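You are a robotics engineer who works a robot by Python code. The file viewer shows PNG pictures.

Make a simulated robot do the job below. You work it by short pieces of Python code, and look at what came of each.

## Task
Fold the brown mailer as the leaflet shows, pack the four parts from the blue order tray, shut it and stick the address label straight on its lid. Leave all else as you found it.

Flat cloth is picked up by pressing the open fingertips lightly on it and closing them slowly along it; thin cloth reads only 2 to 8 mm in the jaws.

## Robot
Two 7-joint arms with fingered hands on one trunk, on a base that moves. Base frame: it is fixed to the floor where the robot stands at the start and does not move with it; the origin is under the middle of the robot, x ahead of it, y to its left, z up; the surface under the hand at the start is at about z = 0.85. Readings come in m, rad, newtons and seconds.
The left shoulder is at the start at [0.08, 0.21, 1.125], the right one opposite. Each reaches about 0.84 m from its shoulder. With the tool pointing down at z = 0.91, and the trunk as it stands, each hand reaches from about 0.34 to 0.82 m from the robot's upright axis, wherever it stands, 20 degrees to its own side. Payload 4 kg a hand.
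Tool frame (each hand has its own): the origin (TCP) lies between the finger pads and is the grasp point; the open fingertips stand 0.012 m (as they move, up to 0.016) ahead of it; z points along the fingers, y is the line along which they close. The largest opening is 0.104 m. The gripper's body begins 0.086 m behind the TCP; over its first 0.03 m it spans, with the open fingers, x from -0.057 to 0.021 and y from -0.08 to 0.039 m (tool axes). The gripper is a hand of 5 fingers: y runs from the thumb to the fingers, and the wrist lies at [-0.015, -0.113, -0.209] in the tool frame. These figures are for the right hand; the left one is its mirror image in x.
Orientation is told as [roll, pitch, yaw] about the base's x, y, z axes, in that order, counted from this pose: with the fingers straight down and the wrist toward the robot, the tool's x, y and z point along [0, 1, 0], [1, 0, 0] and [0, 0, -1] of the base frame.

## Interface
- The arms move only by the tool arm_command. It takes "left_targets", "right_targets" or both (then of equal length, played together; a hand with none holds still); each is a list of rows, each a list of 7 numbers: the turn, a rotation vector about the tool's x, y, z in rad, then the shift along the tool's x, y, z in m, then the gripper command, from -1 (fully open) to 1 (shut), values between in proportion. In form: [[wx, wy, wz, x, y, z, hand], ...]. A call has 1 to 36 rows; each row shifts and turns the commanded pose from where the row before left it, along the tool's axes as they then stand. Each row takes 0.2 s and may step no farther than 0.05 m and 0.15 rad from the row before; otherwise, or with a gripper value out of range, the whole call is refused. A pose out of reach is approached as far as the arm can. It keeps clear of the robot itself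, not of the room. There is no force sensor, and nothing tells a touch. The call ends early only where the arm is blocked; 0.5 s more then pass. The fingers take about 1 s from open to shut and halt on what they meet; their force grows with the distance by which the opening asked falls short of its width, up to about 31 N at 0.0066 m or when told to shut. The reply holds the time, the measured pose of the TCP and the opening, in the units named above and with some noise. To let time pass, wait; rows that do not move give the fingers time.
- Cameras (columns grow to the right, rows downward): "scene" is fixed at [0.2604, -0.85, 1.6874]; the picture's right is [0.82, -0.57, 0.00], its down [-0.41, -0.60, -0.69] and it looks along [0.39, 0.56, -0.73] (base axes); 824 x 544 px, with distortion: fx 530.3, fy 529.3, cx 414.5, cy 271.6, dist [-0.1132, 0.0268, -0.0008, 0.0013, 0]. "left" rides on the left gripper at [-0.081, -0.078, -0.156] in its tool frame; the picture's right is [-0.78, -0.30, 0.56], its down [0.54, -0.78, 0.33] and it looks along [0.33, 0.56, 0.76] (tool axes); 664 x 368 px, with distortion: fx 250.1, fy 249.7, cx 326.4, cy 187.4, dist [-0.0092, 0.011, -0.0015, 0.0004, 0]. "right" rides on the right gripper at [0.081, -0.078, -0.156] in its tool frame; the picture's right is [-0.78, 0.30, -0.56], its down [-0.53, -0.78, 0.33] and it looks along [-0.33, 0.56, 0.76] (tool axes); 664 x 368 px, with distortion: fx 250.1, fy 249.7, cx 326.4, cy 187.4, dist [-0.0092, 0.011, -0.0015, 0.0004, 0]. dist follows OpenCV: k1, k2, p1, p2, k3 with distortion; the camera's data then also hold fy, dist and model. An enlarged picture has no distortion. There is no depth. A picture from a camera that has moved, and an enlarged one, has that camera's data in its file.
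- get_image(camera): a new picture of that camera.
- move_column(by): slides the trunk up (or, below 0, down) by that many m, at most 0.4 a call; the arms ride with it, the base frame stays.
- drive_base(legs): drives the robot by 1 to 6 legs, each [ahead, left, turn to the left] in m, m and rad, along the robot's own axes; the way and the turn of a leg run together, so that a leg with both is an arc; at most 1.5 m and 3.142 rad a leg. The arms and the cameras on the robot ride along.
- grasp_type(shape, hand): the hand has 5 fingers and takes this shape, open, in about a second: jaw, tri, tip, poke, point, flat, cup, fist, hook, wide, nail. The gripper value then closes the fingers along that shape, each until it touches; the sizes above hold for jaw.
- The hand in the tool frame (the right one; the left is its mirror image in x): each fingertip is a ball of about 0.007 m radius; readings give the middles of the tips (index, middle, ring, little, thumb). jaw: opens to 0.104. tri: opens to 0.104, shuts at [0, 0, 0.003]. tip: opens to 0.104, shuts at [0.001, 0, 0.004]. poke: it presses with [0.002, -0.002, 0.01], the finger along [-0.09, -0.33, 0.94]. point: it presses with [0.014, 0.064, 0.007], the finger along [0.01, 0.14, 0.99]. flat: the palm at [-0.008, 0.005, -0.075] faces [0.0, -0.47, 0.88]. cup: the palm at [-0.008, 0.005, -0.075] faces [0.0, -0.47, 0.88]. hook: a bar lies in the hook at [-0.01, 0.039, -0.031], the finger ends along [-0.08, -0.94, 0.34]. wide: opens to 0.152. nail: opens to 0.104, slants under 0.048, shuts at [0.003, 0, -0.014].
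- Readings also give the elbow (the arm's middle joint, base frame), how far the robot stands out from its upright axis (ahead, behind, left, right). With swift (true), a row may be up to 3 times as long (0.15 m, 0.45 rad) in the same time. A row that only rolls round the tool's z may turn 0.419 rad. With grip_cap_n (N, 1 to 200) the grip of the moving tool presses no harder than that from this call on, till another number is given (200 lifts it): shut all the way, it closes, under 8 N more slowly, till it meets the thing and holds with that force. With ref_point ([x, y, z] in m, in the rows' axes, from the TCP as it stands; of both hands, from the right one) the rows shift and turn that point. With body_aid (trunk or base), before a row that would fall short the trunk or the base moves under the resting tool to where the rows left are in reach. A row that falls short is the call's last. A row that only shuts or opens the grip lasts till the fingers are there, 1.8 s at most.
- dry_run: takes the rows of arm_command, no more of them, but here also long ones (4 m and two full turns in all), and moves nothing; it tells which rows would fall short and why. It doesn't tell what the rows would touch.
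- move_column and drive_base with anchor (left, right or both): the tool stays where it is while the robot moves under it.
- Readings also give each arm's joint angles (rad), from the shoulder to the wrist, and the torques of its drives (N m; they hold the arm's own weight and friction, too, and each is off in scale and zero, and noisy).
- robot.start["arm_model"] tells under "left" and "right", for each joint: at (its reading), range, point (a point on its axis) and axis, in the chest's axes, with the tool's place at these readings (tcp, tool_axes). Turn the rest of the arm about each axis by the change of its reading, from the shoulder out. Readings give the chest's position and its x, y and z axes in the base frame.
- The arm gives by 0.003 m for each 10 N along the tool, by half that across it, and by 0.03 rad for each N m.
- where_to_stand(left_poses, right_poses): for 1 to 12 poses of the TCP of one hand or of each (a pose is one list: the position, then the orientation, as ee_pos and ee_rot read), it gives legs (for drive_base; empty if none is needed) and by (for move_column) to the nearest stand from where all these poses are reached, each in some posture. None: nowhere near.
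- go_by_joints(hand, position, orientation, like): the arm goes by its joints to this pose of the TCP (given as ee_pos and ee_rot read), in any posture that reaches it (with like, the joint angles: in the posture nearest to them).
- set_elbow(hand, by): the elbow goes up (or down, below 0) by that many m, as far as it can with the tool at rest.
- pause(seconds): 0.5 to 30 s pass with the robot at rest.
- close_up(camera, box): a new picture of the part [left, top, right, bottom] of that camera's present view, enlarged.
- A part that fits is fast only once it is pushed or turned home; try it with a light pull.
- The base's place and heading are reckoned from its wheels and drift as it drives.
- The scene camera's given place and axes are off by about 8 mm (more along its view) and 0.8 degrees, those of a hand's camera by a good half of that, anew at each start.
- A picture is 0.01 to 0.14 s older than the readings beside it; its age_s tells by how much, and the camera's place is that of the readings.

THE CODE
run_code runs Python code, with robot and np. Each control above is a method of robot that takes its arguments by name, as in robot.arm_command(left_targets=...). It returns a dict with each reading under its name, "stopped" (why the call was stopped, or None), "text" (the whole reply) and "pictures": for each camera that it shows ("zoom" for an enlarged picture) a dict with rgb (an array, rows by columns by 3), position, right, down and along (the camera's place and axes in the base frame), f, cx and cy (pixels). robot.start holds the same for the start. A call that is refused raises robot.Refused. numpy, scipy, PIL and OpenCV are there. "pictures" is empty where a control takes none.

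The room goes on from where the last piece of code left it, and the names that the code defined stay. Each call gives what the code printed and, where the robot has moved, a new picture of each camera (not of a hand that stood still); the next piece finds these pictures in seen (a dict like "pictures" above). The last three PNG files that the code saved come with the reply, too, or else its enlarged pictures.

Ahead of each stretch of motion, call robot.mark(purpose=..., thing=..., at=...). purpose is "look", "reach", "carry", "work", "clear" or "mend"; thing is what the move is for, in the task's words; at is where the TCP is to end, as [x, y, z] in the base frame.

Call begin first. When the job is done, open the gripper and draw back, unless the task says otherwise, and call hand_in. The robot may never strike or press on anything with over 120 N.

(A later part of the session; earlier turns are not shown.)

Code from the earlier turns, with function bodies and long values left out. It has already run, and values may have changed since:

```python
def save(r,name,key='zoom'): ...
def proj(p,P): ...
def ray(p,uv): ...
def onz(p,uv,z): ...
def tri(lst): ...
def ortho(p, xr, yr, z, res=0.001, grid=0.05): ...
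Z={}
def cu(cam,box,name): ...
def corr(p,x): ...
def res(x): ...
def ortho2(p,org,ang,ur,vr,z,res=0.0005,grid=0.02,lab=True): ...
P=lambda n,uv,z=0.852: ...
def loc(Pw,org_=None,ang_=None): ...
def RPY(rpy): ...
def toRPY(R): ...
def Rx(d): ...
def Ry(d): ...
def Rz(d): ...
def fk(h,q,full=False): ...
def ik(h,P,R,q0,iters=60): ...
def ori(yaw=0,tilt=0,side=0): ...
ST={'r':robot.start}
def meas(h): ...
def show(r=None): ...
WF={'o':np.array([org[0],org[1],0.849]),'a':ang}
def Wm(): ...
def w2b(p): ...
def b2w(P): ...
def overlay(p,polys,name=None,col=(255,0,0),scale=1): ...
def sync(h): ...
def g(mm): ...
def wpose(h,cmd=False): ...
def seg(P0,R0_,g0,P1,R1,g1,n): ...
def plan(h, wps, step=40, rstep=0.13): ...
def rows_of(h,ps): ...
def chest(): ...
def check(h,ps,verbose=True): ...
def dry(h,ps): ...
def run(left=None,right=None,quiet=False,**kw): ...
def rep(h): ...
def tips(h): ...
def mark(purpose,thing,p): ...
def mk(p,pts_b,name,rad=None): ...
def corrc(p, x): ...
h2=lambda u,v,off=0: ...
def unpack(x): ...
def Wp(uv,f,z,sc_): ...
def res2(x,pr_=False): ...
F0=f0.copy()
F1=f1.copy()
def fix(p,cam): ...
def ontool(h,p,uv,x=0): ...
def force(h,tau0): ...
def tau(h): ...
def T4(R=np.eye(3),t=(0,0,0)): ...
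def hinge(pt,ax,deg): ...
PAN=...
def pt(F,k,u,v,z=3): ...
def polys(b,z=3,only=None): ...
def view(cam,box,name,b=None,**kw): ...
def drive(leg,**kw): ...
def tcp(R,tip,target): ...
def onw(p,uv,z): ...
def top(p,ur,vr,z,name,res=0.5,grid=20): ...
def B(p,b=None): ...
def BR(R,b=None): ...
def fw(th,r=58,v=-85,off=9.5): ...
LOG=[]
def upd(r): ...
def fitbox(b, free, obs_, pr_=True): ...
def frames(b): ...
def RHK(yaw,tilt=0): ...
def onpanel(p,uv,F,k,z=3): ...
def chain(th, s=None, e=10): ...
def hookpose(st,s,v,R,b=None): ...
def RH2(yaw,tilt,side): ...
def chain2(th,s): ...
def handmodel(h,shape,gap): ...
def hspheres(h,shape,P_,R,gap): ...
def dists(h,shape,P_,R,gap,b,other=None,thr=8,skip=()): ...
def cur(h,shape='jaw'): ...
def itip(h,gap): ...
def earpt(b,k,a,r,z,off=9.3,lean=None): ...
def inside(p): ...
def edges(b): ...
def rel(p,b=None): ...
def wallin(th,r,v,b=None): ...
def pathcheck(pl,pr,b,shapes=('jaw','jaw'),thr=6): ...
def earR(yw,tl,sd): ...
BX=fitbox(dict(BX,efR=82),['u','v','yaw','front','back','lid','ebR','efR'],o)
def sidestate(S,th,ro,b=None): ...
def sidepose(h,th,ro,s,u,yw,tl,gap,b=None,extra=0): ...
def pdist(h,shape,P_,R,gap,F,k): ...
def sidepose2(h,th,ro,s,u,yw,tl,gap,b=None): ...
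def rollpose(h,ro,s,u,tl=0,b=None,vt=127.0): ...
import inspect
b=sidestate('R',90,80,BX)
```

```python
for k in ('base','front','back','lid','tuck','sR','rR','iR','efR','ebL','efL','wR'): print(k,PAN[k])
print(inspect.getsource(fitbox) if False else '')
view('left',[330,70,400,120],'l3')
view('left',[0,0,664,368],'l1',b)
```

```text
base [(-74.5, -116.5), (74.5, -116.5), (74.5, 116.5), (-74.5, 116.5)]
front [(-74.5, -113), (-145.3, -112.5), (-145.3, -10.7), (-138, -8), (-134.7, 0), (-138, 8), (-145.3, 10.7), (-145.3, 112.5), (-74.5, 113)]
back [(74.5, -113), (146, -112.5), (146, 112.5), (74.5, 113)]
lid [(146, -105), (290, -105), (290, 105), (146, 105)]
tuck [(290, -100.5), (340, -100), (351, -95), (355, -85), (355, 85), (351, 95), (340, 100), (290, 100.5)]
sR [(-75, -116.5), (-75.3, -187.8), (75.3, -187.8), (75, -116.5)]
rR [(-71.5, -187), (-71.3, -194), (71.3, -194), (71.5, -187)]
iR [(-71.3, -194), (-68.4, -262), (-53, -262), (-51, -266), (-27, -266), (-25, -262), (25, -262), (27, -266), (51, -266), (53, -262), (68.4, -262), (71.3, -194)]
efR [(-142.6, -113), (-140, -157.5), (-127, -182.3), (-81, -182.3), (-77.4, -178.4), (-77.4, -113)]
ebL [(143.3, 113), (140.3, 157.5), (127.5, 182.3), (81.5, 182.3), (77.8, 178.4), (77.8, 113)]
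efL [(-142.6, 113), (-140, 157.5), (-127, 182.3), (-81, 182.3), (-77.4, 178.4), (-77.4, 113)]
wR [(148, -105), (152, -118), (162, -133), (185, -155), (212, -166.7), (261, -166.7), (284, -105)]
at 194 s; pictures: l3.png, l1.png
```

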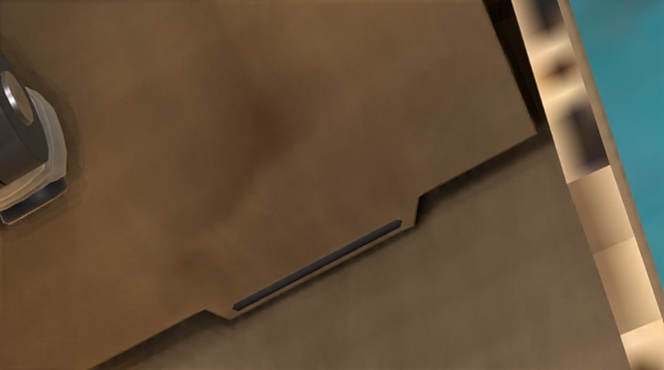

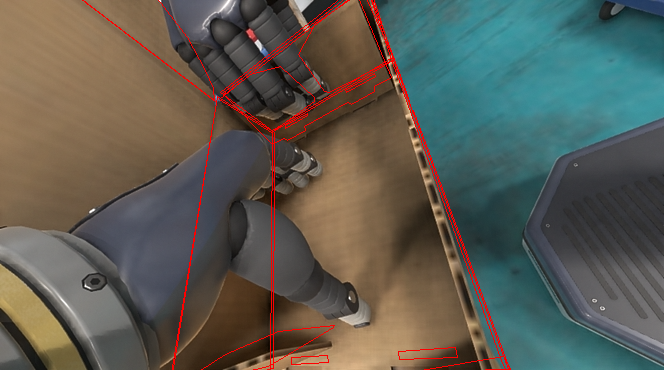

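```python
view('right',[300,0,450,130],'r3')
view('scene',[255,170,345,230],'s3')
view('left',[200,300,520,368],'l4')
```

```text
at 194 s; pictures: r3.png, s3.png, l4.png
```

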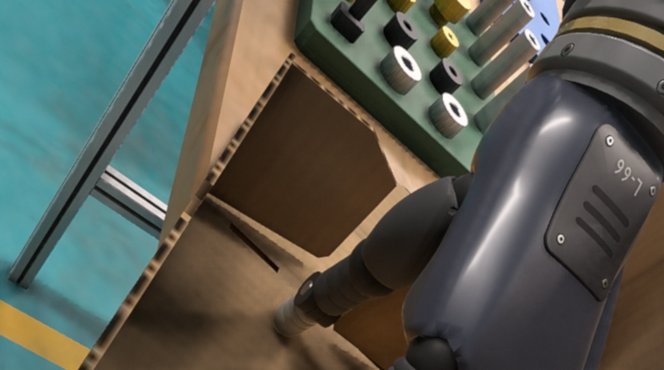

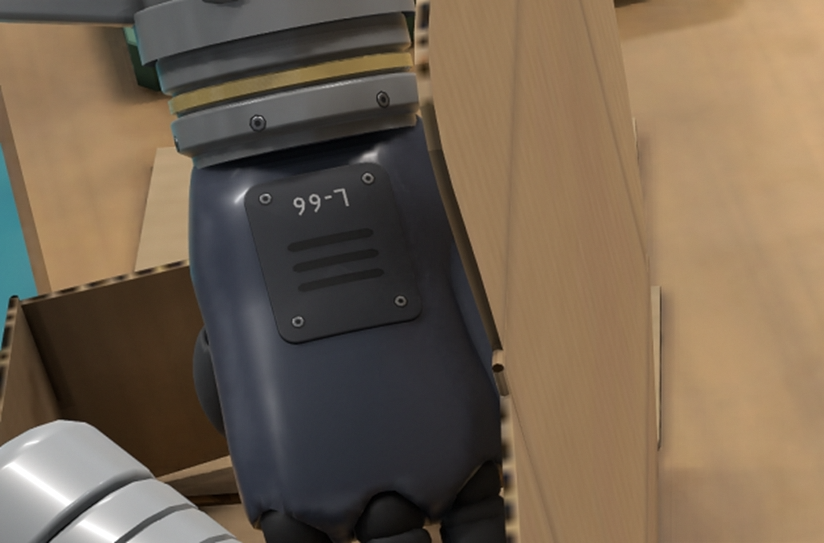

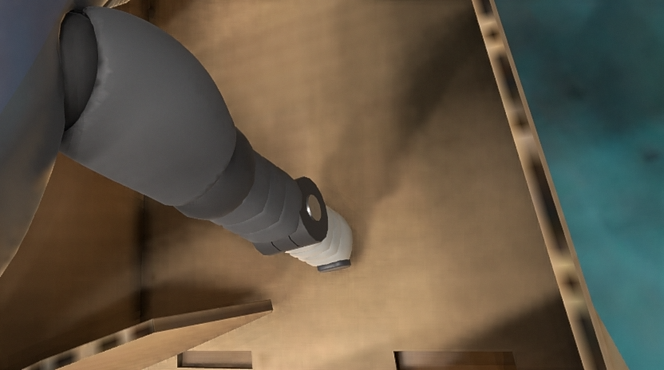

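```python
obs=[(Z['l3'],(415,226),'iR',(-51,-266,0)),(Z['l3'],(231,320),'iR',(-27,-266,0)),(Z['l3'],(536,133),'iR',(-68.4,-262,0)),
(Z['r2'],(176,201),'sR',(-75,-116.5,0)),(Z['r2'],(241,133),'sR',(-75.3,-187.8,0)),(Z['r2'],(259,128),'iR',(-71.3,-194,0)),
(Z['s2'],(548,374),'sR',(75.3,-187.8,0)),(Z['s2'],(574,541),'sR',(75,-116.5,0)),
(Z['l2'],(373,0),'iR',(-71.3,-194,0),(-68.4,-262,0)),
(Z['r3'],(291,54),'front',(-145.3,112.5,0)),(Z['s3'],(11,297),'front',(-145.3,112.5,0)),
(Z['s3'],(157,148),'iL',(-68.4,262,3)),(Z['s3'],(661,286),'sL',(75.3,187.8,3)),
(Z['l4'],(394,351),'base',(-24,106,3)),(Z['l4'],(514,352),'base',(-55,106,3)),(Z['l4'],(252,351),'base',(24,106,3)),(Z['l4'],(178,352),'base',(55,106,3))]
b2=fitbox(b,['u','v','yaw','front','sR','rR','iR'],obs)
print(b2)
```

```text
{'u': -201.5, 'v': -38.3, 'yaw': -4.9, 'front': 86.4, 'sR': 90.1, 'rR': 109.9, 'iR': 53.2} res [4.5 4.5 3.5 4.9 6.4 4.1 6.1 3.9 0.3 8.4 4.9 2.6 7.4 1.3 2.7 1.8 2.4]
{'u': -201.5346828592767, 'v': -38.3456523529795, 'yaw': -4.93204037486246, 'z': 0, 'front': 86.35333946083003, 'back': 85, 'lid': 8, 'tuck': 0.4899143258667636, 'efL': 84, 'efR': 90, 'ebL': 107.6253625323998, 'ebR': 90, 'sL': 0, 'sR': 90.12038723970039, 'rL': 0, 'rR': 109.9135312450051, 'iL': 0, 'iR': 53.18002611369505, 'wL': 0, 'wR': 0, 'pitch': 0, 'roll': 0}
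at 194 s; pictures: none, as the robot has not moved
```

```python
b3=fitbox(b2,['u','v','yaw','front','sR','rR','iR','pitch','roll','z'],obs)
view('left',[230,0,450,150],'l2',b2)
view('right',[210,100,430,300],'r2',b2)
view('scene',[230,150,400,310],'s2',b2)
for h in ('left','right'):
    print(h,[np.round(rel(t,b2),1) for t in tips(h)], np.round(rel(wpose(h)[0],b2),1), np.round(rel(wpose(h,True)[0],b2),1))
F=frames(b2)
for q in [(-68.4,-262,0),(-39,-266,0),(-71.3,-194,0)]: print(np.round(rel(pt(F,'iR',*q),b2),1))
```

```text
{'u': -201.6, 'v': -38.1, 'yaw': -5.0, 'front': 85.8, 'sR': 89.9, 'rR': 108.9, 'iR': 54.4, 'pitch': -0.5, 'roll': -0.1, 'z': -0.7} res [3.9 5.5 4.4 4.6 4.6 3.1 3.8 3.9 2.3 8.4 5.1 3.6 3.1 1.9 1.4 0.3 1.3]
left [array([ 10.5, -38.6,  13.2]), array([ 28.6, -34.4,  11.1]), array([ 44.4, -32.5,  14.4]), array([ 59.1, -25.1,  33.9]), array([-12. ,  75.8,  10.7])] [ 2.7 19.3 14.2] [ 2.1 19.9  8.5]
right [array([-18.5, -95.7,  43.3]), array([ -1.7, -94.1,  43.2]), array([ 13.7, -91.8,  45.4]), array([ 27.9, -91.2,  58.1]), array([ -14.4, -125.7,   45.6])] [ -13.1 -112.7   45.1] [ -12.9 -110.3   39.2]
[-68.4 -88.7   4.9]
[-39.  -87.5   1.1]
[ -71.3 -108.3   70. ]
at 194 s; pictures: l2.png, r2.png, s2.png
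```

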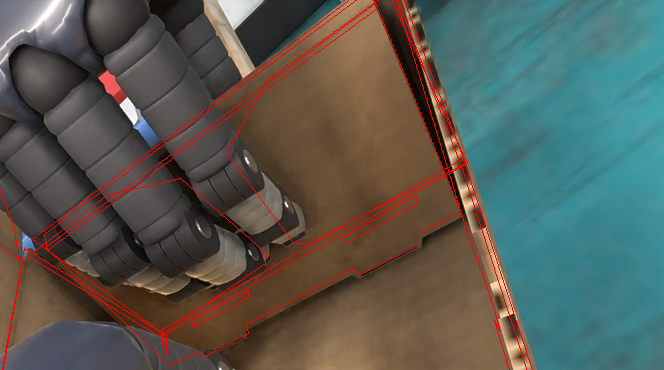

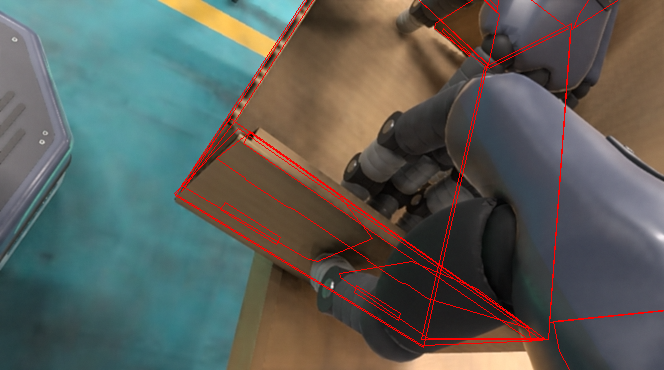

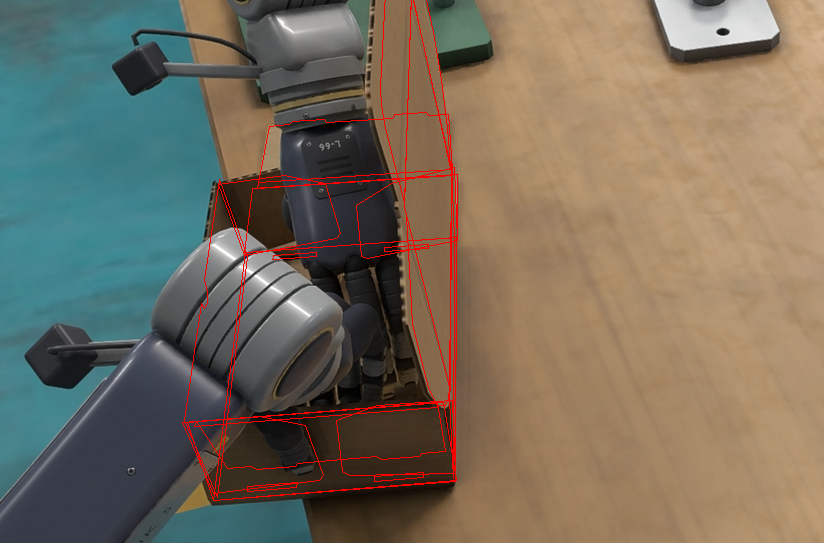

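```python
BX.update({k:b2[k] for k in ('u','v','yaw','front')})
pc,Rc=wpose('right',True)
print(np.round(Rc,2), np.round(BR(ori(90)),2))
mark('work','mailer right side wall tabs',B((-13,-112.5,43)))
ps=plan('right',[(B((-13,-112,43.5)),BR(ori(90)),g(28),1),(B((-13,-112.5,43.5)),BR(ori(90)),g(18),1),(B((-13,-112.5,43)),BR(ori(90)),g(10),1),(B((-13,-112.5,43)),BR(ori(90)),1.0,2)])
run(None,ps)
for h in ('left','right'):
    print(h,[np.round(rel(t),1) for t in tips(h)])
view('left',[230,0,450,150],'l2')
view('left',[330,40,400,100],'l3')
```

```text
[[-1.    0.06  0.  ]
 [ 0.06  1.    0.  ]
 [ 0.    0.   -1.  ]] [[-1.    0.09  0.  ]
 [ 0.09  1.    0.  ]
 [ 0.    0.   -1.  ]]
right at [-223.6 -151.5   41.2] err [ 0.6 -2.2 -1.8] rot err [-0.4 -0.   0.2] gap 12.8 q [ 0.93  1.04 -1.18  1.78  1.55 -1.56 -0.75]
left [array([ 12.3, -39.4,  13.8]), array([ 30.2, -36.2,  11.8]), array([ 46.2, -33.3,  15. ]), array([ 61. , -25.9,  34.5]), array([-8.9, 73. , 12. ])]
right [array([ -17.1, -103.7,   39.5]), array([  -1.3, -103.1,   38.8]), array([  14.7, -102.3,   41.3]), array([  30.6, -100.8,   52.8]), array([ -13.5, -121. ,   40.7])]
at 197 s; pictures: scene, right, left, l2.png, l3.png
```

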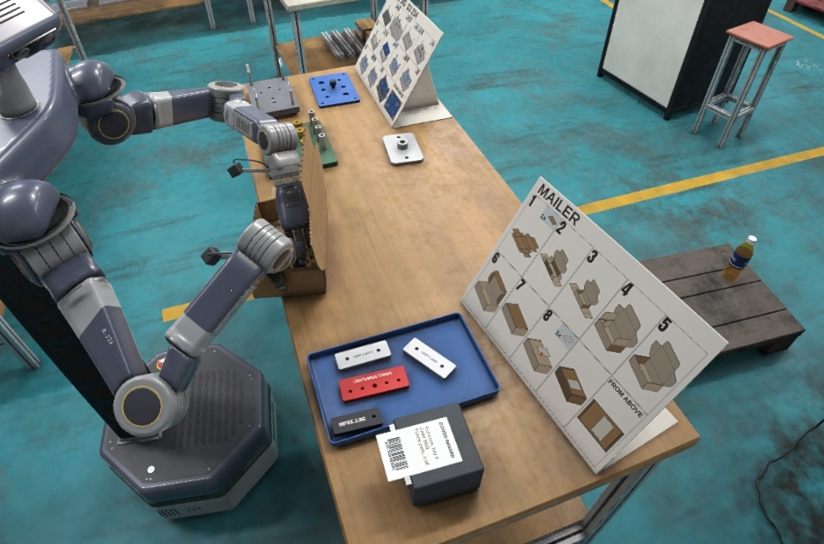

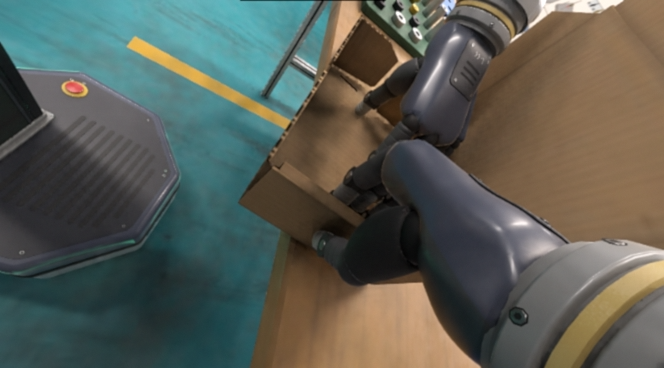

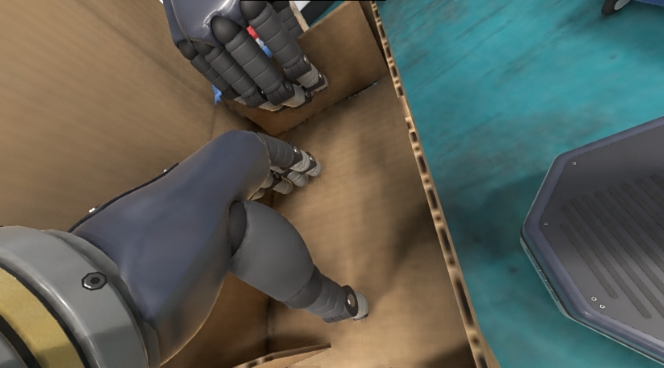

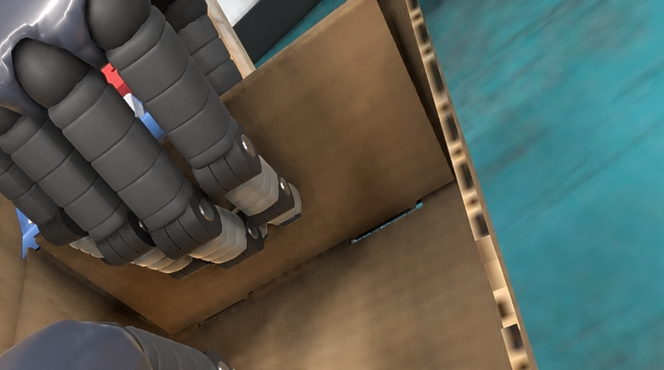

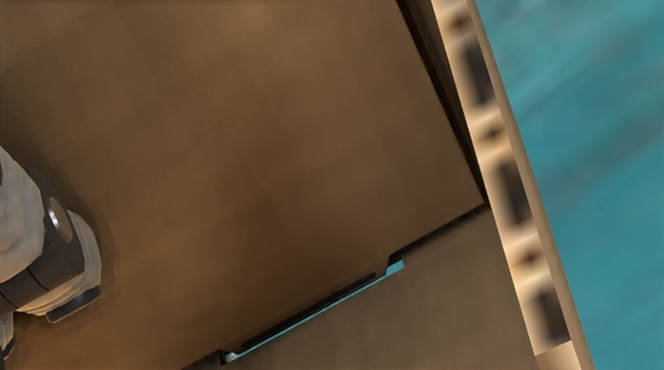

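```python
view('left',[280,90,350,140],'l3')
REC=[(0,0,57,-48,62,30,104),(8,0,56,-48,62,30,104),(18,2,55,-47,63,30,104),(30,8,53,-46,65,29,104),(42,14,52,-44,68,27,100),(56,17,50,-42,72,24,96),(72,17,49,-40,76,21,90),(86,18,48,-36,80,18,84),(90,26,48,-32,84,14,76),(90,36,48,-28,87,10,68)]
for r_ in REC[::3]:
    a=sidepose2('right',*r_); c=sidepose2('left',*r_)
    print([np.round(rel(x[0]),1) for x in (a,c)], np.round((BR(np.eye(3)).T@a[1])[:,1],2), np.round((BR(np.eye(3)).T@c[1])[:,1],2), a[2:],c[2:])
for ro in (46,55,63,70,76):
    a=rollpose('right',ro,48,-20,0); c=rollpose('left',ro,48,-20,0)
    print(ro,[np.round(rel(x[0]),1) for x in (a,c)], np.round((BR(np.eye(3)).T@c[1])[:,1],2),a[2:],c[2:])
print(type(LOG),len(LOG)); print(LOG[-1] if not isinstance(LOG[-1],dict) else LOG[-1].keys())
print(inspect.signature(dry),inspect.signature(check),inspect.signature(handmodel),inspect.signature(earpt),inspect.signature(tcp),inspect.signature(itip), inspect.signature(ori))
```

```text
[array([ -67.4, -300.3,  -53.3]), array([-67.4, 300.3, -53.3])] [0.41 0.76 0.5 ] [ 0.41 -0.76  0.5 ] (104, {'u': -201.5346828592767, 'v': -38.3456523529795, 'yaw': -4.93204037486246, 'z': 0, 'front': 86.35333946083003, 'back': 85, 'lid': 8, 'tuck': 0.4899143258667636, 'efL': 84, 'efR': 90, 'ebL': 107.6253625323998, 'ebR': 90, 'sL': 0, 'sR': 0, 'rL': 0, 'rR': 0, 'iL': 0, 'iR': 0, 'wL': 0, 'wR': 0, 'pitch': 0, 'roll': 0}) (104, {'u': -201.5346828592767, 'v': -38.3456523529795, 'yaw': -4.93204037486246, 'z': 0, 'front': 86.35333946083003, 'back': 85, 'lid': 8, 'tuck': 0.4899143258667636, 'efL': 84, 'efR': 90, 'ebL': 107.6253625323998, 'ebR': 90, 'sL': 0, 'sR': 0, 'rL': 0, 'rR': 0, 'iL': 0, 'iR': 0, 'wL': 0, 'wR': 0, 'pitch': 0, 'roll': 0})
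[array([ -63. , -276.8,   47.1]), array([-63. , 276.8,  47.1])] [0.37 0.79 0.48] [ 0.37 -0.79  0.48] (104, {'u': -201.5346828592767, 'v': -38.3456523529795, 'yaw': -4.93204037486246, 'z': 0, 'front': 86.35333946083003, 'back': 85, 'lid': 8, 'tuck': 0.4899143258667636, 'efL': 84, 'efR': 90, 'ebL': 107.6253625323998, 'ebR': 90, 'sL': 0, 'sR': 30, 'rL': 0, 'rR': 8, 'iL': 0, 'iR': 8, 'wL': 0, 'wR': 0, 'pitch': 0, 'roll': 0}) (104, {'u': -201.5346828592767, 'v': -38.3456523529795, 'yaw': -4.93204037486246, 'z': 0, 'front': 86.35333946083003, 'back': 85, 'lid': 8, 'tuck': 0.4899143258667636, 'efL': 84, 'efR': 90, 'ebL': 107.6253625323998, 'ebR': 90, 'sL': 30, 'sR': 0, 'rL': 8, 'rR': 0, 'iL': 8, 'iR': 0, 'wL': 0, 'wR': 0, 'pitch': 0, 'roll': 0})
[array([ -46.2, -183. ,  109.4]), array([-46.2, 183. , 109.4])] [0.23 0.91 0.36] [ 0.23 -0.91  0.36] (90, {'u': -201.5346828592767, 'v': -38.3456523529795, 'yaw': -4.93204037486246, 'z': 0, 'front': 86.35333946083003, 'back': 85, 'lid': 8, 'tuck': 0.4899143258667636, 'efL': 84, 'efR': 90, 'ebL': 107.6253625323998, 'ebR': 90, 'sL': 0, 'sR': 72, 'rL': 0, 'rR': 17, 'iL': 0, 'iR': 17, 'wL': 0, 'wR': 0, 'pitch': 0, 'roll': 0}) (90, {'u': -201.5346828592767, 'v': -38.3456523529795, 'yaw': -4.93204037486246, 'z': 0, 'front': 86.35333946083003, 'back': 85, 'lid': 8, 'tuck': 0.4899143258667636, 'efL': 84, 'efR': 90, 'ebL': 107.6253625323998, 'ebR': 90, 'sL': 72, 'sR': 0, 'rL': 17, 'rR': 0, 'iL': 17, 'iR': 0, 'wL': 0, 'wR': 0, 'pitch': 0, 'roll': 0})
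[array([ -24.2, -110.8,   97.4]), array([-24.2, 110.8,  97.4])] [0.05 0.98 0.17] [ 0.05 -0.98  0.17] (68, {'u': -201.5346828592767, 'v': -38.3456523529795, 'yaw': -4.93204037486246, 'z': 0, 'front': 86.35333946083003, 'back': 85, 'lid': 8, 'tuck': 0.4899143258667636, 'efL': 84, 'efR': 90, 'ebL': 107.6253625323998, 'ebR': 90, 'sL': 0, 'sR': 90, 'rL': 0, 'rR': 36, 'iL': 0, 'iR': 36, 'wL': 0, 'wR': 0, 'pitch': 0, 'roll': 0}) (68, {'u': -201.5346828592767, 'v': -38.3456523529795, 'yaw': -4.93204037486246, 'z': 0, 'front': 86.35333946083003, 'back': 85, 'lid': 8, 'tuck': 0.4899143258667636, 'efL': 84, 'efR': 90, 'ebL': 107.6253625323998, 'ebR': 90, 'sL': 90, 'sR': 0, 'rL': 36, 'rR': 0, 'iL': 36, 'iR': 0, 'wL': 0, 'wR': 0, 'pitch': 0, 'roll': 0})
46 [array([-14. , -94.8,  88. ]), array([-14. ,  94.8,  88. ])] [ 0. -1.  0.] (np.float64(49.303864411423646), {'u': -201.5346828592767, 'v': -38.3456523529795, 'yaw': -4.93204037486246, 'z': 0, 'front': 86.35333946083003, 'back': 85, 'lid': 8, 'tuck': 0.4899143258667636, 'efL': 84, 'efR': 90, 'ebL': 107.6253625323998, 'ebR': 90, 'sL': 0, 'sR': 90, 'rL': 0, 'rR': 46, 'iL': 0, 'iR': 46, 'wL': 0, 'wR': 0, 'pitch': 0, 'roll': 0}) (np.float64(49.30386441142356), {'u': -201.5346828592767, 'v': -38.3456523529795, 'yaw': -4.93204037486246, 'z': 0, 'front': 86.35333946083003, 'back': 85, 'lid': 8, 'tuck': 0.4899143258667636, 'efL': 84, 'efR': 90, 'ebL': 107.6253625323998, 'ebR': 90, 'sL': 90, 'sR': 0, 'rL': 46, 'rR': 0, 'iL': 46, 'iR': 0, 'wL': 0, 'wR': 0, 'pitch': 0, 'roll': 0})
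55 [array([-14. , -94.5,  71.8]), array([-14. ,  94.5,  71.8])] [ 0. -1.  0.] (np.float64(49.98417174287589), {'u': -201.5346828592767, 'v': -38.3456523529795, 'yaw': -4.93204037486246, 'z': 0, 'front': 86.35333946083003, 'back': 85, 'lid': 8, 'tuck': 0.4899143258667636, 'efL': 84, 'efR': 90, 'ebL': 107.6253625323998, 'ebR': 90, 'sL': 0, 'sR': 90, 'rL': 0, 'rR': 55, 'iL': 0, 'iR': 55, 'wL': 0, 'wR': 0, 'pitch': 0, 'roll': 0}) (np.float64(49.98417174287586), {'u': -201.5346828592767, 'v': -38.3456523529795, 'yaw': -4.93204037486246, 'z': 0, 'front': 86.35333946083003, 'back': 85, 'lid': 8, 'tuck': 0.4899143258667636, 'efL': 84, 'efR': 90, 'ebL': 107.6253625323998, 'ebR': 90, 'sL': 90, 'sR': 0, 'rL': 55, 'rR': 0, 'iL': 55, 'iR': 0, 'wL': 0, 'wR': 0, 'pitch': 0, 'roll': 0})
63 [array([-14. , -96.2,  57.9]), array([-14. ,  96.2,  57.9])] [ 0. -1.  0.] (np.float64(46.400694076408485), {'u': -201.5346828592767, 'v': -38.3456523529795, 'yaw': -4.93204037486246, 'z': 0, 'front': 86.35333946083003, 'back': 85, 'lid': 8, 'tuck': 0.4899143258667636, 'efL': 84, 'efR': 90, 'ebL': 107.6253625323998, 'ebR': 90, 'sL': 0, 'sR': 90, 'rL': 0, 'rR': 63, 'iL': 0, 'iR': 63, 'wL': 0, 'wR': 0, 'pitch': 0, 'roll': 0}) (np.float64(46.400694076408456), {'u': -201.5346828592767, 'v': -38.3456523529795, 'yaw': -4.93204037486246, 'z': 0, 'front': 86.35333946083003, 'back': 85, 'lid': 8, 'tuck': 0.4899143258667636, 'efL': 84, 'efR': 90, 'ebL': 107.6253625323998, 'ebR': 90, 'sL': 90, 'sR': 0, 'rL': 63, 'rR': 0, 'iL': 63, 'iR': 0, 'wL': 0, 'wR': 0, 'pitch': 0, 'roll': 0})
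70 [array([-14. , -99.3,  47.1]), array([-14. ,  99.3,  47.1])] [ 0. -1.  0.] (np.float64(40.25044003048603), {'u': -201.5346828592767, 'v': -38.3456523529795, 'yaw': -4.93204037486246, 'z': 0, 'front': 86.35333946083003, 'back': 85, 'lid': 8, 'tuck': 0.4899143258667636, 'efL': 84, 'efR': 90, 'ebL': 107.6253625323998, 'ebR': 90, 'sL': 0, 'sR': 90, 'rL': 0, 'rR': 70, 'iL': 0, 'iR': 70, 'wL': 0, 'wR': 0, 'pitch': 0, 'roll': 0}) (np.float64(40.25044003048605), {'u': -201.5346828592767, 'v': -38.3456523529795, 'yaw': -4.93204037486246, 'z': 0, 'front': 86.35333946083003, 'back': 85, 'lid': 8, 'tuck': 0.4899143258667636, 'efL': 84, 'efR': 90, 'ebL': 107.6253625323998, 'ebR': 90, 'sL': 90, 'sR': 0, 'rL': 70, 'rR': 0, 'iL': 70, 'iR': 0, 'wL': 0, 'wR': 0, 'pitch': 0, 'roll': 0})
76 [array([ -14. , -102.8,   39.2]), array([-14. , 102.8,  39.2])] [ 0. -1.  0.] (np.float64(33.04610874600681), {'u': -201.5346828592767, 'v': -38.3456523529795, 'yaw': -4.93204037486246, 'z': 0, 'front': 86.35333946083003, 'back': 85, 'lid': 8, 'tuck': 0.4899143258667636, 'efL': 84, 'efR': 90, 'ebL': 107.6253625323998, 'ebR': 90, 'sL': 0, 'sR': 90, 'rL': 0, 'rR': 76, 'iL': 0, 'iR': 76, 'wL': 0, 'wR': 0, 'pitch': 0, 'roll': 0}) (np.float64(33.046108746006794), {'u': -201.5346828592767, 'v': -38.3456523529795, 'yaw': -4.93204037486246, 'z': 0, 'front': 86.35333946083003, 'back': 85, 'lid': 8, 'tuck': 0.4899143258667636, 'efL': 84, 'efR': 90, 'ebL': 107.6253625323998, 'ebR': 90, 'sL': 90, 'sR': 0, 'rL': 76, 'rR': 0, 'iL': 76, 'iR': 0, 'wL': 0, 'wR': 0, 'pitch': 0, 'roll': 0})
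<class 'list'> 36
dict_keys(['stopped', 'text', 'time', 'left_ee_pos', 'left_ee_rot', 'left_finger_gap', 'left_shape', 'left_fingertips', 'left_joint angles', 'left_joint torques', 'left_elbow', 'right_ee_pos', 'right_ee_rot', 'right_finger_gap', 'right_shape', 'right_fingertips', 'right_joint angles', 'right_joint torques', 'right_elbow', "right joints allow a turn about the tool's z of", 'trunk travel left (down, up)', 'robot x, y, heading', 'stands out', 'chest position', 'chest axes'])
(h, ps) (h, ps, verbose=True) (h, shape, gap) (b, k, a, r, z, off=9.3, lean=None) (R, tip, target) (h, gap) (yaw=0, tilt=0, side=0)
at 199 s; pictures: l3.png
```

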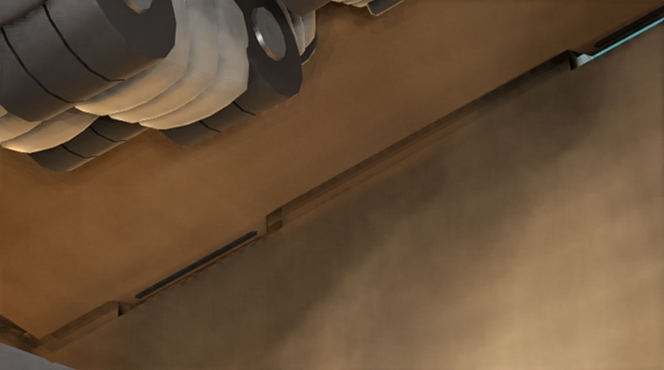

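```python
BX.update({'sR':90,'rR':100,'iR':80})
n_=np.array([np.cos(np.radians(8.5)),np.sin(np.radians(8.5))]); t_=np.array([-n_[1],n_[0]])
def place(ins,t,dy,b=None):
    c=dict(b or BX); p=(ins-249.7)*n_+t*t_; c.update(u=p[0],v=p[1],yaw=8.5+dy); return c
print('now', inside(np.array([BX['u'],BX['v'],0])), np.array([BX['u'],BX['v']])@t_)
def recposes(h,b):
    out=[]
    for r_ in REC:
        p,R,gp,bb=sidepose2(h,*r_,b=b); out.append((p,R,g(gp)))
    for ro in (46,55,63,70,76):
        p,R,gp,bb=rollpose(h,ro,48,-20,0,b=b); out.append((p,R,g(gp)))
    return out
for t in (-10,-40,-70):
    c=place(38,t,12)
    ps=recposes('left',c)
    pre=[(np.array([-200,0,200.]),wpose('left',True)[1],-1),(ps[0][0]+np.array([0,0,200]),ps[0][1],-1)]
    print(t,np.round(ps[0][0]))
    try: print(dry('left',pre+ps))
    except Exception as e: print('err',e)
```

```text
now 44.71115334088768 -8.135735672435414
-10 [-376.  216.  -53.]
err -200.6061580270631 is not a number from -1.5 to 1.5
-40 [-372.  187.  -53.]
err -200.6061580270631 is not a number from -1.5 to 1.5
-70 [-367.  157.  -53.]
err -200.6061580270631 is not a number from -1.5 to 1.5
at 199 s; pictures: none, as the robot has not moved
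```

```python
for t in (-10,-40,-70):
    c=place(38,t,12)
    ps=recposes('left',c)
    pre=[(np.array([-200,0,200.]),wpose('left',True)[1],-1),(ps[0][0]+np.array([0,0,200]),ps[0][1],-1)]
    print(t,np.round(ps[0][0]))
    try: print(dry('left',plan('left',pre+ps,step=400,rstep=1.0)))
    except Exception as e: print('err',e)
```

```text
-10 [-376.  216.  -53.]
left dry: left hand would fall short: row 3, 4, 5, 6, 7 (row 3: joint 1, 6 at its end (1 is at the shoulder); short by 0.18 m and 0.0 rad; another posture of the arm reaches the last pose; with body_aid the robot looks for a place from which the rows are in reach)
left fingertips at the last pose, as now bent (base frame): [[0.494, 0.029, 0.884], [0.51, 0.027, 0.883], [0.527, 0.025, 0.886], [0.543, 0.027, 0.906], [0.505, 0.142, 0.886]]
None
-40 [-372.  187.  -53.]
left dry: left hand would fall short: row 2, 3, 4, 5, 6, 7, 8, 9, 10 (row 2: the arm would meet the robot's body; short by 0.039 m and 0.122 rad; another posture of the arm reaches the last pose; with body_aid the robot looks for a place from which the rows are in reach)
left fingertips at the last pose, as now bent (base frame): [[0.486, 0.0, 0.884], [0.503, -0.002, 0.883], [0.519, -0.004, 0.886], [0.535, -0.002, 0.906], [0.497, 0.113, 0.886]]
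None
-70 [-367.  157.  -53.]
left dry: left hand would fall short: row 2, 3, 4, 5, 6, 7, 8 (row 2: the arm would meet the robot's body; short by 0.054 m and 0.192 rad; another posture of the arm reaches the last pose; with body_aid the robot looks for a place from which the rows are in reach)
left fingertips at the last pose, as now bent (base frame): [[0.478, -0.029, 0.884], [0.495, -0.031, 0.883], [0.512, -0.033, 0.886], [0.527, -0.031, 0.906], [0.489, 0.085, 0.886]]
None
at 203 s; pictures: scene
```

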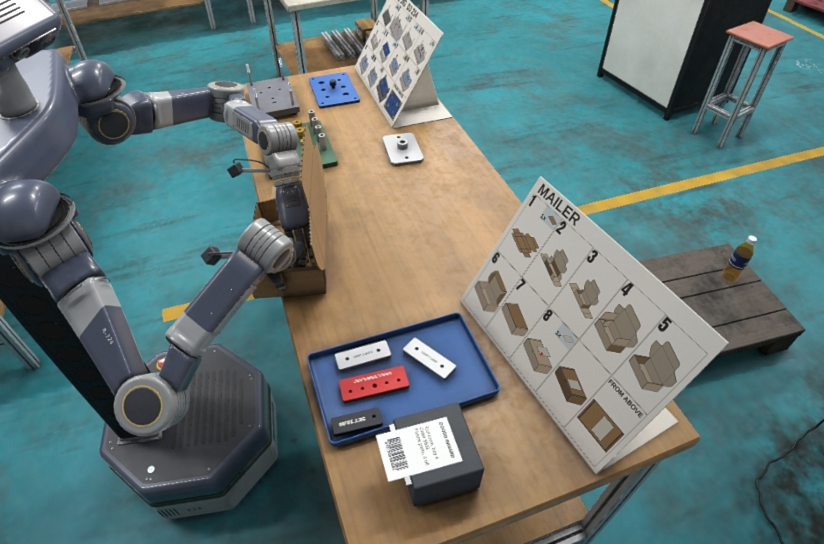

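```python
am=robot.start['arm_model']['left']
print([ (j['range']) for j in am['joints']] if 'joints' in am else am)
for r_ in LOG[-9:]: print(round(r_['time']),np.round(r_['right_joint angles'],2), np.round(b2w(np.array(r_['right_ee_pos']))), r_["trunk travel left (down, up)"])
def recposes(h,b,y0=62,t0=30):
    out=[]
    for r_ in REC:
        r_=list(r_); f=(r_[4]-62)/28; r_[4]=y0+(90-y0)*f; r_[5]=r_[5]*t0/30
        p,R,gp,bb=sidepose2(h,*r_,b=b); out.append((p,R,g(gp)))
    for ro in (46,55,63,70,76):
        p,R,gp,bb=rollpose(h,ro,48,-20,0,b=b); out.append((p,R,g(gp)))
    return out
import io,contextlib
def drytxt(h,wps,step=150,rstep=0.5):
    s=io.StringIO()
    with contextlib.redirect_stdout(s): dry(h,plan(h,wps,step=step,rstep=rstep))
    return s.getvalue().split('\n')[0]
for t,y0 in ((-10,80),(-10,90),(-30,90),(-10,100)):
    c=place(38,t,12)
    ps=recposes('left',c,y0)
    pre=[(np.array([-200,0,160.]),wpose('left',True)[1],-1),(ps[0][0]+np.array([0,0,160]),ps[0][1],-1)]
    print(t,y0,np.round(ps[0][0]),drytxt('left',pre+ps))
```

```text
{'at': [0.86603, 1.50744, -0.66637, 1.45316, 1.0554, -1.84289, 0.28484], 'range': [[-1.8675, 1.8675], [-1.15192, 2.16421], [-2.56563, 2.56563], [0.03491, 2.56563], [-2.86234, 2.86234], [-2.00713, 2.00713], [-3.00197, 3.00197]], 'point': [[0.0773, 0.2105, 0.0702], [0.0775, 0.2104, 0.0002], [0.1357, 0.2788, -0.0054], [0.2614, 0.4457, -0.0342], [0.3049, 0.4038, 0.0431], [0.4219, 0.3486, 0.2008], [0.4642, 0.3486, 0.145]], 'axis': [[-0.0023, 0.0004, 1.0], [0.7617, -0.6479, 0.002], [-0.6467, -0.7602, 0.0622], [0.5748, -0.5394, -0.6154], [-0.5738, 0.2705, -0.773], [-0.2243, -0.9597, -0.1693], [-0.6044, 0.0007, 0.7967]], 'slides': [False, False, False, False, False, False, False], 'tcp': [0.5361, 0.3335, -0.0081], 'tool_axes':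 [[0.0004, 1.0, -0.0006], [1.0, -0.0004, 0.0033], [0.0033, -0.0006, -1.0]]}
147 [ 0.7   0.93 -1.23  1.82  1.26 -1.38 -0.45] [-219.  -50.   15.] [-0.496, 0.344]
156 [ 1.    0.89 -0.98  1.75  1.12 -1.52  0.7 ] [-146. -204.   62.] [-0.496, 0.344]
161 [ 1.12  0.78 -1.13  2.09  0.94 -1.63  0.8 ] [-219. -182.   44.] [-0.496, 0.344]
165 [ 1.27  0.89 -1.18  2.08  1.32 -1.67  0.55] [-280. -192.   52.] [-0.496, 0.344]
178 [ 1.81  0.44 -1.05  1.54  1.59 -1.8  -1.47] [-290. -341.  -53.] [-0.496, 0.344]
182 [ 1.47  0.78 -0.96  1.88  1.82 -1.69 -0.9 ] [-269. -257.   97.] [-0.496, 0.344]
188 [ 1.    1.03 -1.04  1.84  1.71 -1.58 -0.73] [-236. -153.   98.] [-0.496, 0.344]
193 [ 0.92  1.05 -1.17  1.77  1.56 -1.56 -0.77] [-224. -149.   45.] [-0.496, 0.344]
196 [ 0.93  1.04 -1.18  1.78  1.55 -1.56 -0.75] [-224. -151.   41.] [-0.496, 0.344]
-10 80 [-362.  225.  -57.] left dry: left hand would fall short: row 5, 6, 7, 8, 9 (row 5: joint 1, 6 at its end (1 is at the shoulder); short by 0.066 m and 0.0 rad; another posture of the arm reaches the last pose; with body_aid the robot looks for a place from which the rows are in reach)
-10 90 [-354.  228.  -61.] left dry: left hand would fall short: row 5, 6, 7, 8 (row 5: joint 1, 6 at its end (1 is at the shoulder); short by 0.031 m and 0.0 rad; another posture of the arm reaches the last pose; with body_aid the robot looks for a place from which the rows are in reach)
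-30 90 [-351.  209.  -61.] left dry: left hand would fall short: row 5, 6, 7, 8 (row 5: joint 1, 6 at its end (1 is at the shoulder); short by 0.029 m and 0.0 rad; another posture of the arm reaches the last pose; with body_aid the robot looks for a place from which the rows are in reach)
-10 100 [-344.  230.  -66.] left dry: left hand would fall short: row 6, 7 (row 6: joint 1, 6 at its end (1 is at the shoulder); short by 0.04 m and 0.0 rad; another posture of the arm reaches the last pose; with body_aid the robot looks for a place from which the rows are in reach)
at 207 s; pictures: scene
```

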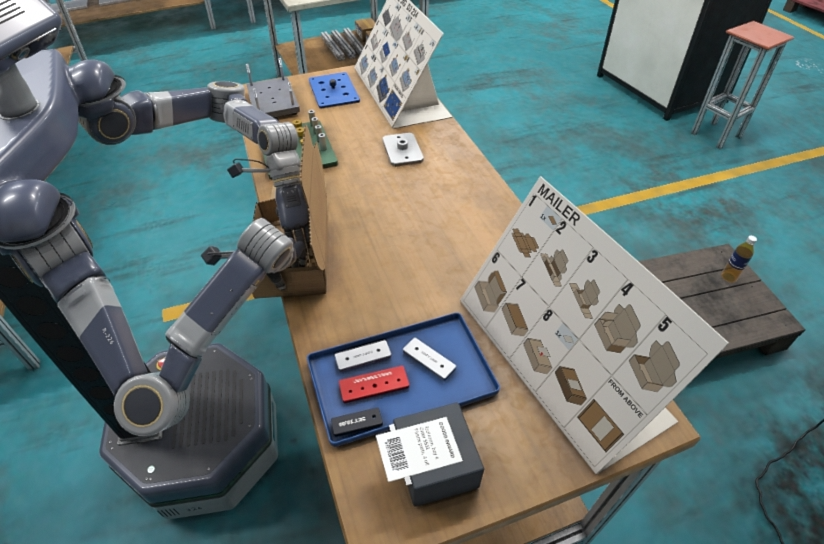

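```python
for t,y0,t0,dz,du in ((-10,90,30,60,0),(-10,90,30,120,0),(-10,80,30,120,0),(-10,90,20,0,0),(-10,90,20,60,0),(-10,80,30,0,60)):
    c=place(38,t,12)
    ps=recposes('left',c,y0,t0)
    ps=[(p+np.array([du,0,dz]),R,gg) for p,R,gg in ps]
    pre=[(np.array([-200+du,0,140.+dz]),wpose('left',True)[1],-1),(ps[0][0]+np.array([0,0,160]),ps[0][1],-1)]
    print(t,y0,t0,dz,du,np.round(ps[0][0]),drytxt('left',pre+ps)[:170])
```

```text
-10 90 30 60 0 [-354.  228.   -1.] left dry: left hand would fall short: row 6, 7 (row 6: joint 1, 6 at its end (1 is at the shoulder); short by 0.051 m and 0.0 rad; another posture of the arm reaches the 
-10 90 30 120 0 [-354.  228.   59.] left dry: every row is in reach
-10 80 30 120 0 [-362.  225.   63.] left dry: left hand would fall short: row 6 (row 6: joint 1, 6 at its end (1 is at the shoulder); short by 0.023 m and 0.0 rad; another posture of the arm reaches the las
-10 90 20 0 0 [-355.  232.  -57.] left dry: left hand would fall short: row 4, 5, 6, 7 (row 4: joint 1, 6 at its end (1 is at the shoulder); short by 0.004 m and 0.0 rad; another posture of the arm reache
-10 90 20 60 0 [-355.  232.    3.] left dry: left hand would fall short: row 6, 7 (row 6: joint 1, 6 at its end (1 is at the shoulder); short by 0.021 m and 0.0 rad; another posture of the arm reaches the 
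-10 80 30 0 60 [-302.  225.  -57.] left dry: every row is in reach
at 213 s; pictures: scene
```

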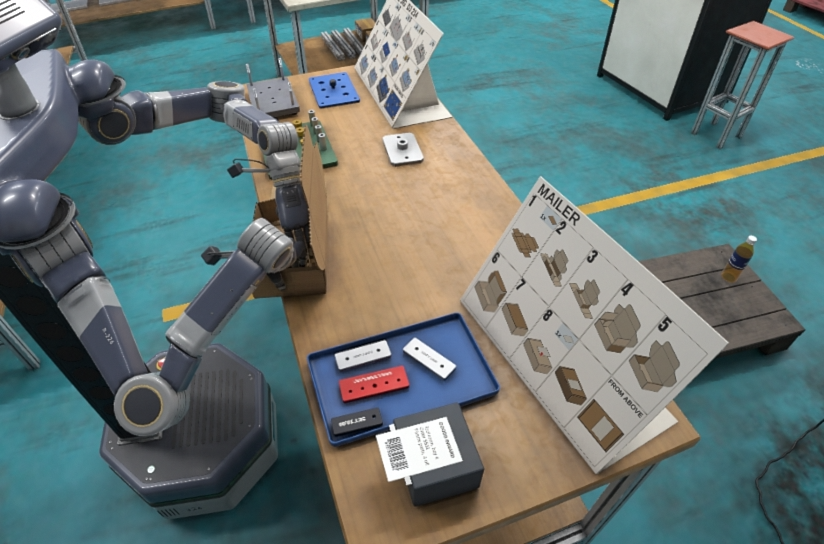

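```python
import dis
print(F0,F1,WF)
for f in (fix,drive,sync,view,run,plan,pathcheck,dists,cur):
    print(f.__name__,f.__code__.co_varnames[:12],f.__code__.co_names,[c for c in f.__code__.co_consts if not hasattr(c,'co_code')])
dis.dis(fix)
```

```text
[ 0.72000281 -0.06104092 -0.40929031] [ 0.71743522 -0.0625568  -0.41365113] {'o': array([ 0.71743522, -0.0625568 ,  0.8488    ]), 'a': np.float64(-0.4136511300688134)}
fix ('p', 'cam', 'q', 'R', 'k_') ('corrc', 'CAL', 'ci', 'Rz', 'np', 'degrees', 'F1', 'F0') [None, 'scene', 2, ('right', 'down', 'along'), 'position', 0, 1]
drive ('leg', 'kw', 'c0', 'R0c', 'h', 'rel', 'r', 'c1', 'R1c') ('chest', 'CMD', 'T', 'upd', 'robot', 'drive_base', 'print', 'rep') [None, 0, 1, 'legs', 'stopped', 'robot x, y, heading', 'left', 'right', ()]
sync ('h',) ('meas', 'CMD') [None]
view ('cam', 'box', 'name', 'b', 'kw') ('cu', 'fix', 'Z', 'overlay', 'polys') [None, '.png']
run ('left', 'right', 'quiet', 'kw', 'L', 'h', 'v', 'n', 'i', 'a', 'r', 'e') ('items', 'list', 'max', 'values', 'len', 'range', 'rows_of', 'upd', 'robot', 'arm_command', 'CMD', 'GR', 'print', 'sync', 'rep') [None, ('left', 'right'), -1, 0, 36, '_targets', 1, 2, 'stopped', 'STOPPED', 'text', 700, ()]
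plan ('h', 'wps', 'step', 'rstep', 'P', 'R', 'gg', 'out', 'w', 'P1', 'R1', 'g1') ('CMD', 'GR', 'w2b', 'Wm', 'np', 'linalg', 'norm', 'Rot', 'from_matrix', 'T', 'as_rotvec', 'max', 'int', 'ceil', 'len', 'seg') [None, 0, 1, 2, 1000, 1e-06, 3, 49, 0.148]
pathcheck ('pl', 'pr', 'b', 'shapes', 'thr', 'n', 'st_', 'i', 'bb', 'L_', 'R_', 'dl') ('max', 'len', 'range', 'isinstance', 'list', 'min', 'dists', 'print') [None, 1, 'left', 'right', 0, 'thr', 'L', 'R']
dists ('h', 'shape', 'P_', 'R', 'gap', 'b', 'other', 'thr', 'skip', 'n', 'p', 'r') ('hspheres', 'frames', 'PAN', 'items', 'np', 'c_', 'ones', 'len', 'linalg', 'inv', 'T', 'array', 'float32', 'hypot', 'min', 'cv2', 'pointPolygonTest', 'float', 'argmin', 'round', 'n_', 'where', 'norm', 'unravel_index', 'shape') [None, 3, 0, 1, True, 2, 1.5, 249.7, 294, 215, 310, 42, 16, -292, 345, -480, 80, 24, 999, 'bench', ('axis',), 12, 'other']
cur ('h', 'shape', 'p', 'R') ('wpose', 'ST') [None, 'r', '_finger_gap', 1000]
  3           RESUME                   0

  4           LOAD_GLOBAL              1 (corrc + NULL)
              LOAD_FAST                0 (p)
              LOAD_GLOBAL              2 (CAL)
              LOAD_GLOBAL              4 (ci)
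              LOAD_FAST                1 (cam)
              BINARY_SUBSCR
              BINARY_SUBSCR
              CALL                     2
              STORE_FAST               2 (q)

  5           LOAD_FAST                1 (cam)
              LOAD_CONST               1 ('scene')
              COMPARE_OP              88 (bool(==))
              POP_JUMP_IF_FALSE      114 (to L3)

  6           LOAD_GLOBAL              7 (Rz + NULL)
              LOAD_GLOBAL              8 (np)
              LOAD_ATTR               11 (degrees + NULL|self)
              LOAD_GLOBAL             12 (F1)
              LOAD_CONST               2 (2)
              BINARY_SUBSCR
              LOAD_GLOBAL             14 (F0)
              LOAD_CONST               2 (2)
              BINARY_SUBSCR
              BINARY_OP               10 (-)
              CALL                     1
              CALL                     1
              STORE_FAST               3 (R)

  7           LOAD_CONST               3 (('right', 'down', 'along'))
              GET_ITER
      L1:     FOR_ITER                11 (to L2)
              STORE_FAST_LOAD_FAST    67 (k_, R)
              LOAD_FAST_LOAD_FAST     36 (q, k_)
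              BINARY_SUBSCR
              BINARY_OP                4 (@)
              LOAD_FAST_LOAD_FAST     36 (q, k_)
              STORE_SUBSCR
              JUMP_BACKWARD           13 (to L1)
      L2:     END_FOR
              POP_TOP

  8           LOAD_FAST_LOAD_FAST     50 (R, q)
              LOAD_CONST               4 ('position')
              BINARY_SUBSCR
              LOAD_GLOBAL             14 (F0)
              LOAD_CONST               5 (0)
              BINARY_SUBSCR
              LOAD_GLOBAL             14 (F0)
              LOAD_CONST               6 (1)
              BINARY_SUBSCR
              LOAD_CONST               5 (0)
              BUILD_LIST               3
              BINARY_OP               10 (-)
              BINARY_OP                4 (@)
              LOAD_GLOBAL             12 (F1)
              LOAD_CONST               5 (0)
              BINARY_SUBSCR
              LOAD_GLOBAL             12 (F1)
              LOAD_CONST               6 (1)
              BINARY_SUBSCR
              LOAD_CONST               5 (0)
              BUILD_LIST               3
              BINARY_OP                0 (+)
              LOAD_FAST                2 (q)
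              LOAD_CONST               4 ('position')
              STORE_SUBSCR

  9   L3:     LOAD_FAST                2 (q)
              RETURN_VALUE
at 213 s; pictures: none, as the robot has not moved
```

```python
r_=ST['r']; print(r_['robot x, y, heading'], r_['stands out'])
rb=b2w(np.array([r_['robot x, y, heading'][0],r_['robot x, y, heading'][1],0.8488])); print(rb, inside(rb), rb[:2]@t_)
def asif(ps,leg):
    # poses as seen from the present stand if the robot had driven leg=(ahead,left,deg)
    out=[]
    for p,R,gg in ps:
        q=Rz(-leg[2])@(p-rb-np.array([leg[0],leg[1],0]))+rb
        out.append((q,Rz(-leg[2])@R,gg))
    return out
for leg,y0 in (((0,-110,8.5),75),((0,-110,8.5),62),((0,-110,0),80)):
    c=place(38,-10,12)
    ps=asif(recposes('left',c,y0,30),leg)
    pre=[(np.array([-200,0,160.]),wpose('left',True)[1],-1),(ps[0][0]+np.array([0,0,160]),ps[0][1],-1)]
    print(leg,y0,np.round(ps[0][0]),drytxt('left',pre+ps)[:170])
```

```text
[0.1225, 0.1841, -0.418] [0.513, 0.27, 0.448, 0.503]
[-643.90297182  -13.28370219    0.        ] -389.0937097929727 82.03712689865496
(0, -110, 8.5) 75 [-318.  289.  -55.] left dry: every row is in reach
(0, -110, 8.5) 62 [-329.  283.  -53.] left dry: left hand would fall short: row 7, 8 (row 7: joint 1, 6 at its end (1 is at the shoulder); short by 0.06 m and 0.0 rad; another posture of the arm reaches the l
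(0, -110, 0) 80 [-362.  335.  -57.] left dry: left hand would fall short: row 6, 7, 8, 9, 10 (row 6: joint 1, 6 at its end (1 is at the shoulder); short by 0.065 m and 0.0 rad; another posture of the arm re
at 216 s; pictures: scene
```

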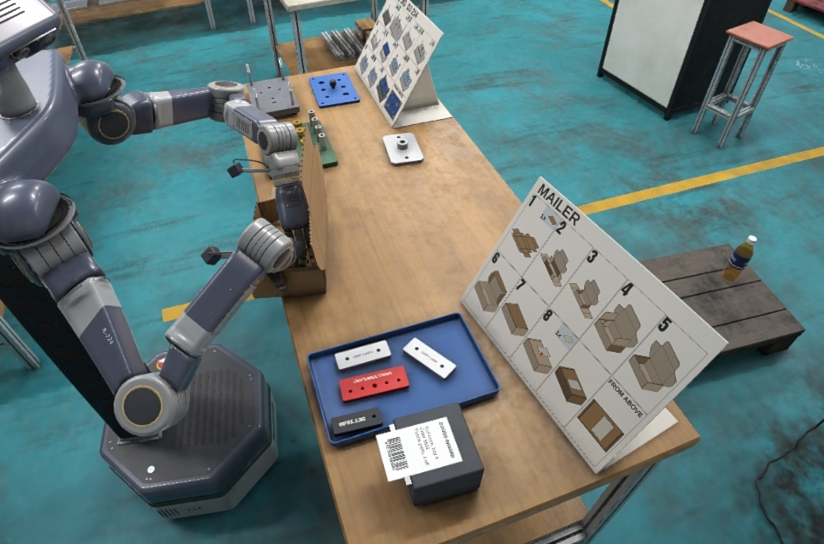

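```python
def gp_(h): return ST['r'][h+'_finger_gap']*1000
for ang,v in ((108,22),(108,30),(95,40),(90,44),(84,48),(84,52),(84,56)):
    bb=dict(BX,ebL=ang)
    print(ang,v,dists('left','jaw',B((11,v,32)),BR(ori(-95)),104,bb,other=cur('right'),thr=14))
view('left',[200,300,400,368],'l4',BX)
```

```text
108 22 {'lid': ('flange', -1), 'tuck': ('wrist', -5), 'ebL': ('thumb', 0), 'wL': ('wrist', 1), 'other': ('middle', 'ring', 25)}
108 30 {'lid': ('flange', -1), 'tuck': ('wrist', 1), 'ebL': ('thumb', -7), 'wL': ('flange', 0)}
95 40 {'lid': ('flange', -1), 'tuck': ('wrist', 9), 'ebL': ('thumb', -2), 'wL': ('flange', -1)}
90 44 {'lid': ('flange', 0), 'tuck': ('flange', 10), 'ebL': ('thumb', -1), 'wL': ('flange', -1)}
84 48 {'lid': ('flange', 1), 'tuck': ('flange', 11), 'ebL': ('thumb', 2), 'wL': ('flange', -1)}
84 52 {'lid': ('flange', 2), 'tuck': ('flange', 13), 'ebL': ('thumb', -2), 'wL': ('flange', -1)}
84 56 {'lid': ('flange', 4), 'ebL': ('thumb', -6), 'wL': ('flange', -1)}
at 218 s; pictures: l4.png
```

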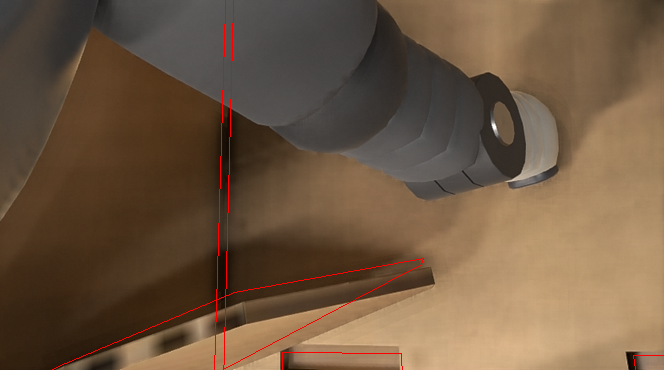

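```python
bb=dict(BX,ebL=84)
print(np.round(BR(np.eye(3)).T@wpose('left',True)[1],2))
for yw,ln,u in ((-88,6,14),(-90,8,14),(-92,8,13),(-88,8,17)):
    R=BR(Ry(-ln)@ori(yw))
    print(yw,ln,u,np.round((BR(np.eye(3)).T@R)[:,2],2),np.round(rel(B((u,50,32))+R@np.array([0,-60,2]))),dists('left','jaw',B((u,50,32)),R,104,bb,other=cur('right'),thr=14), dists('left','jaw',B((u,18,26)),R,104,dict(BX,ebL=105),other=cur('right'),thr=14))
```

```text
[[ 0.97  0.24 -0.03]
 [ 0.24 -0.97 -0.  ]
 [-0.03 -0.01 -1.  ]]
-88 6 14 [ 0.1   0.   -0.99] [ 12. 110.  30.] {'back': ('little_tip', 14), 'lid': ('little', 14), 'efL': ('thumb', 10), 'ebL': ('thumb', 1)} {'base': ('index_tip', 12), 'back': ('little_tip', 13), 'lid': ('little', 14), 'ebL': ('thumb', 8), 'other': ('middle', 'ring', 23)}
-90 8 14 [ 0.14  0.   -0.99] [ 14. 110.  30.] {'efL': ('thumb', 11), 'ebL': ('thumb', 0)} {'base': ('index_tip', 12), 'ebL': ('thumb', 7), 'other': ('middle', 'ring', 22)}
-92 8 13 [ 0.14 -0.   -0.99] [ 15. 110.  30.] {'efL': ('thumb', 12), 'ebL': ('thumb', 0)} {'base': ('index_tip', 12), 'ebL': ('thumb', 7), 'other': ('middle', 'ring', 22)}
-88 8 17 [ 0.14  0.   -0.99] [ 15. 110.  30.] {'back': ('little_tip', 12), 'lid': ('little', 14), 'efL': ('thumb', 12), 'ebL': ('thumb', 0)} {'base': ('index_tip', 12), 'back': ('little_tip', 11), 'lid': ('little', 14), 'ebL': ('thumb', 7), 'other': ('middle', 'ring', 24)}
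at 218 s; pictures: none, as the robot has not moved
```

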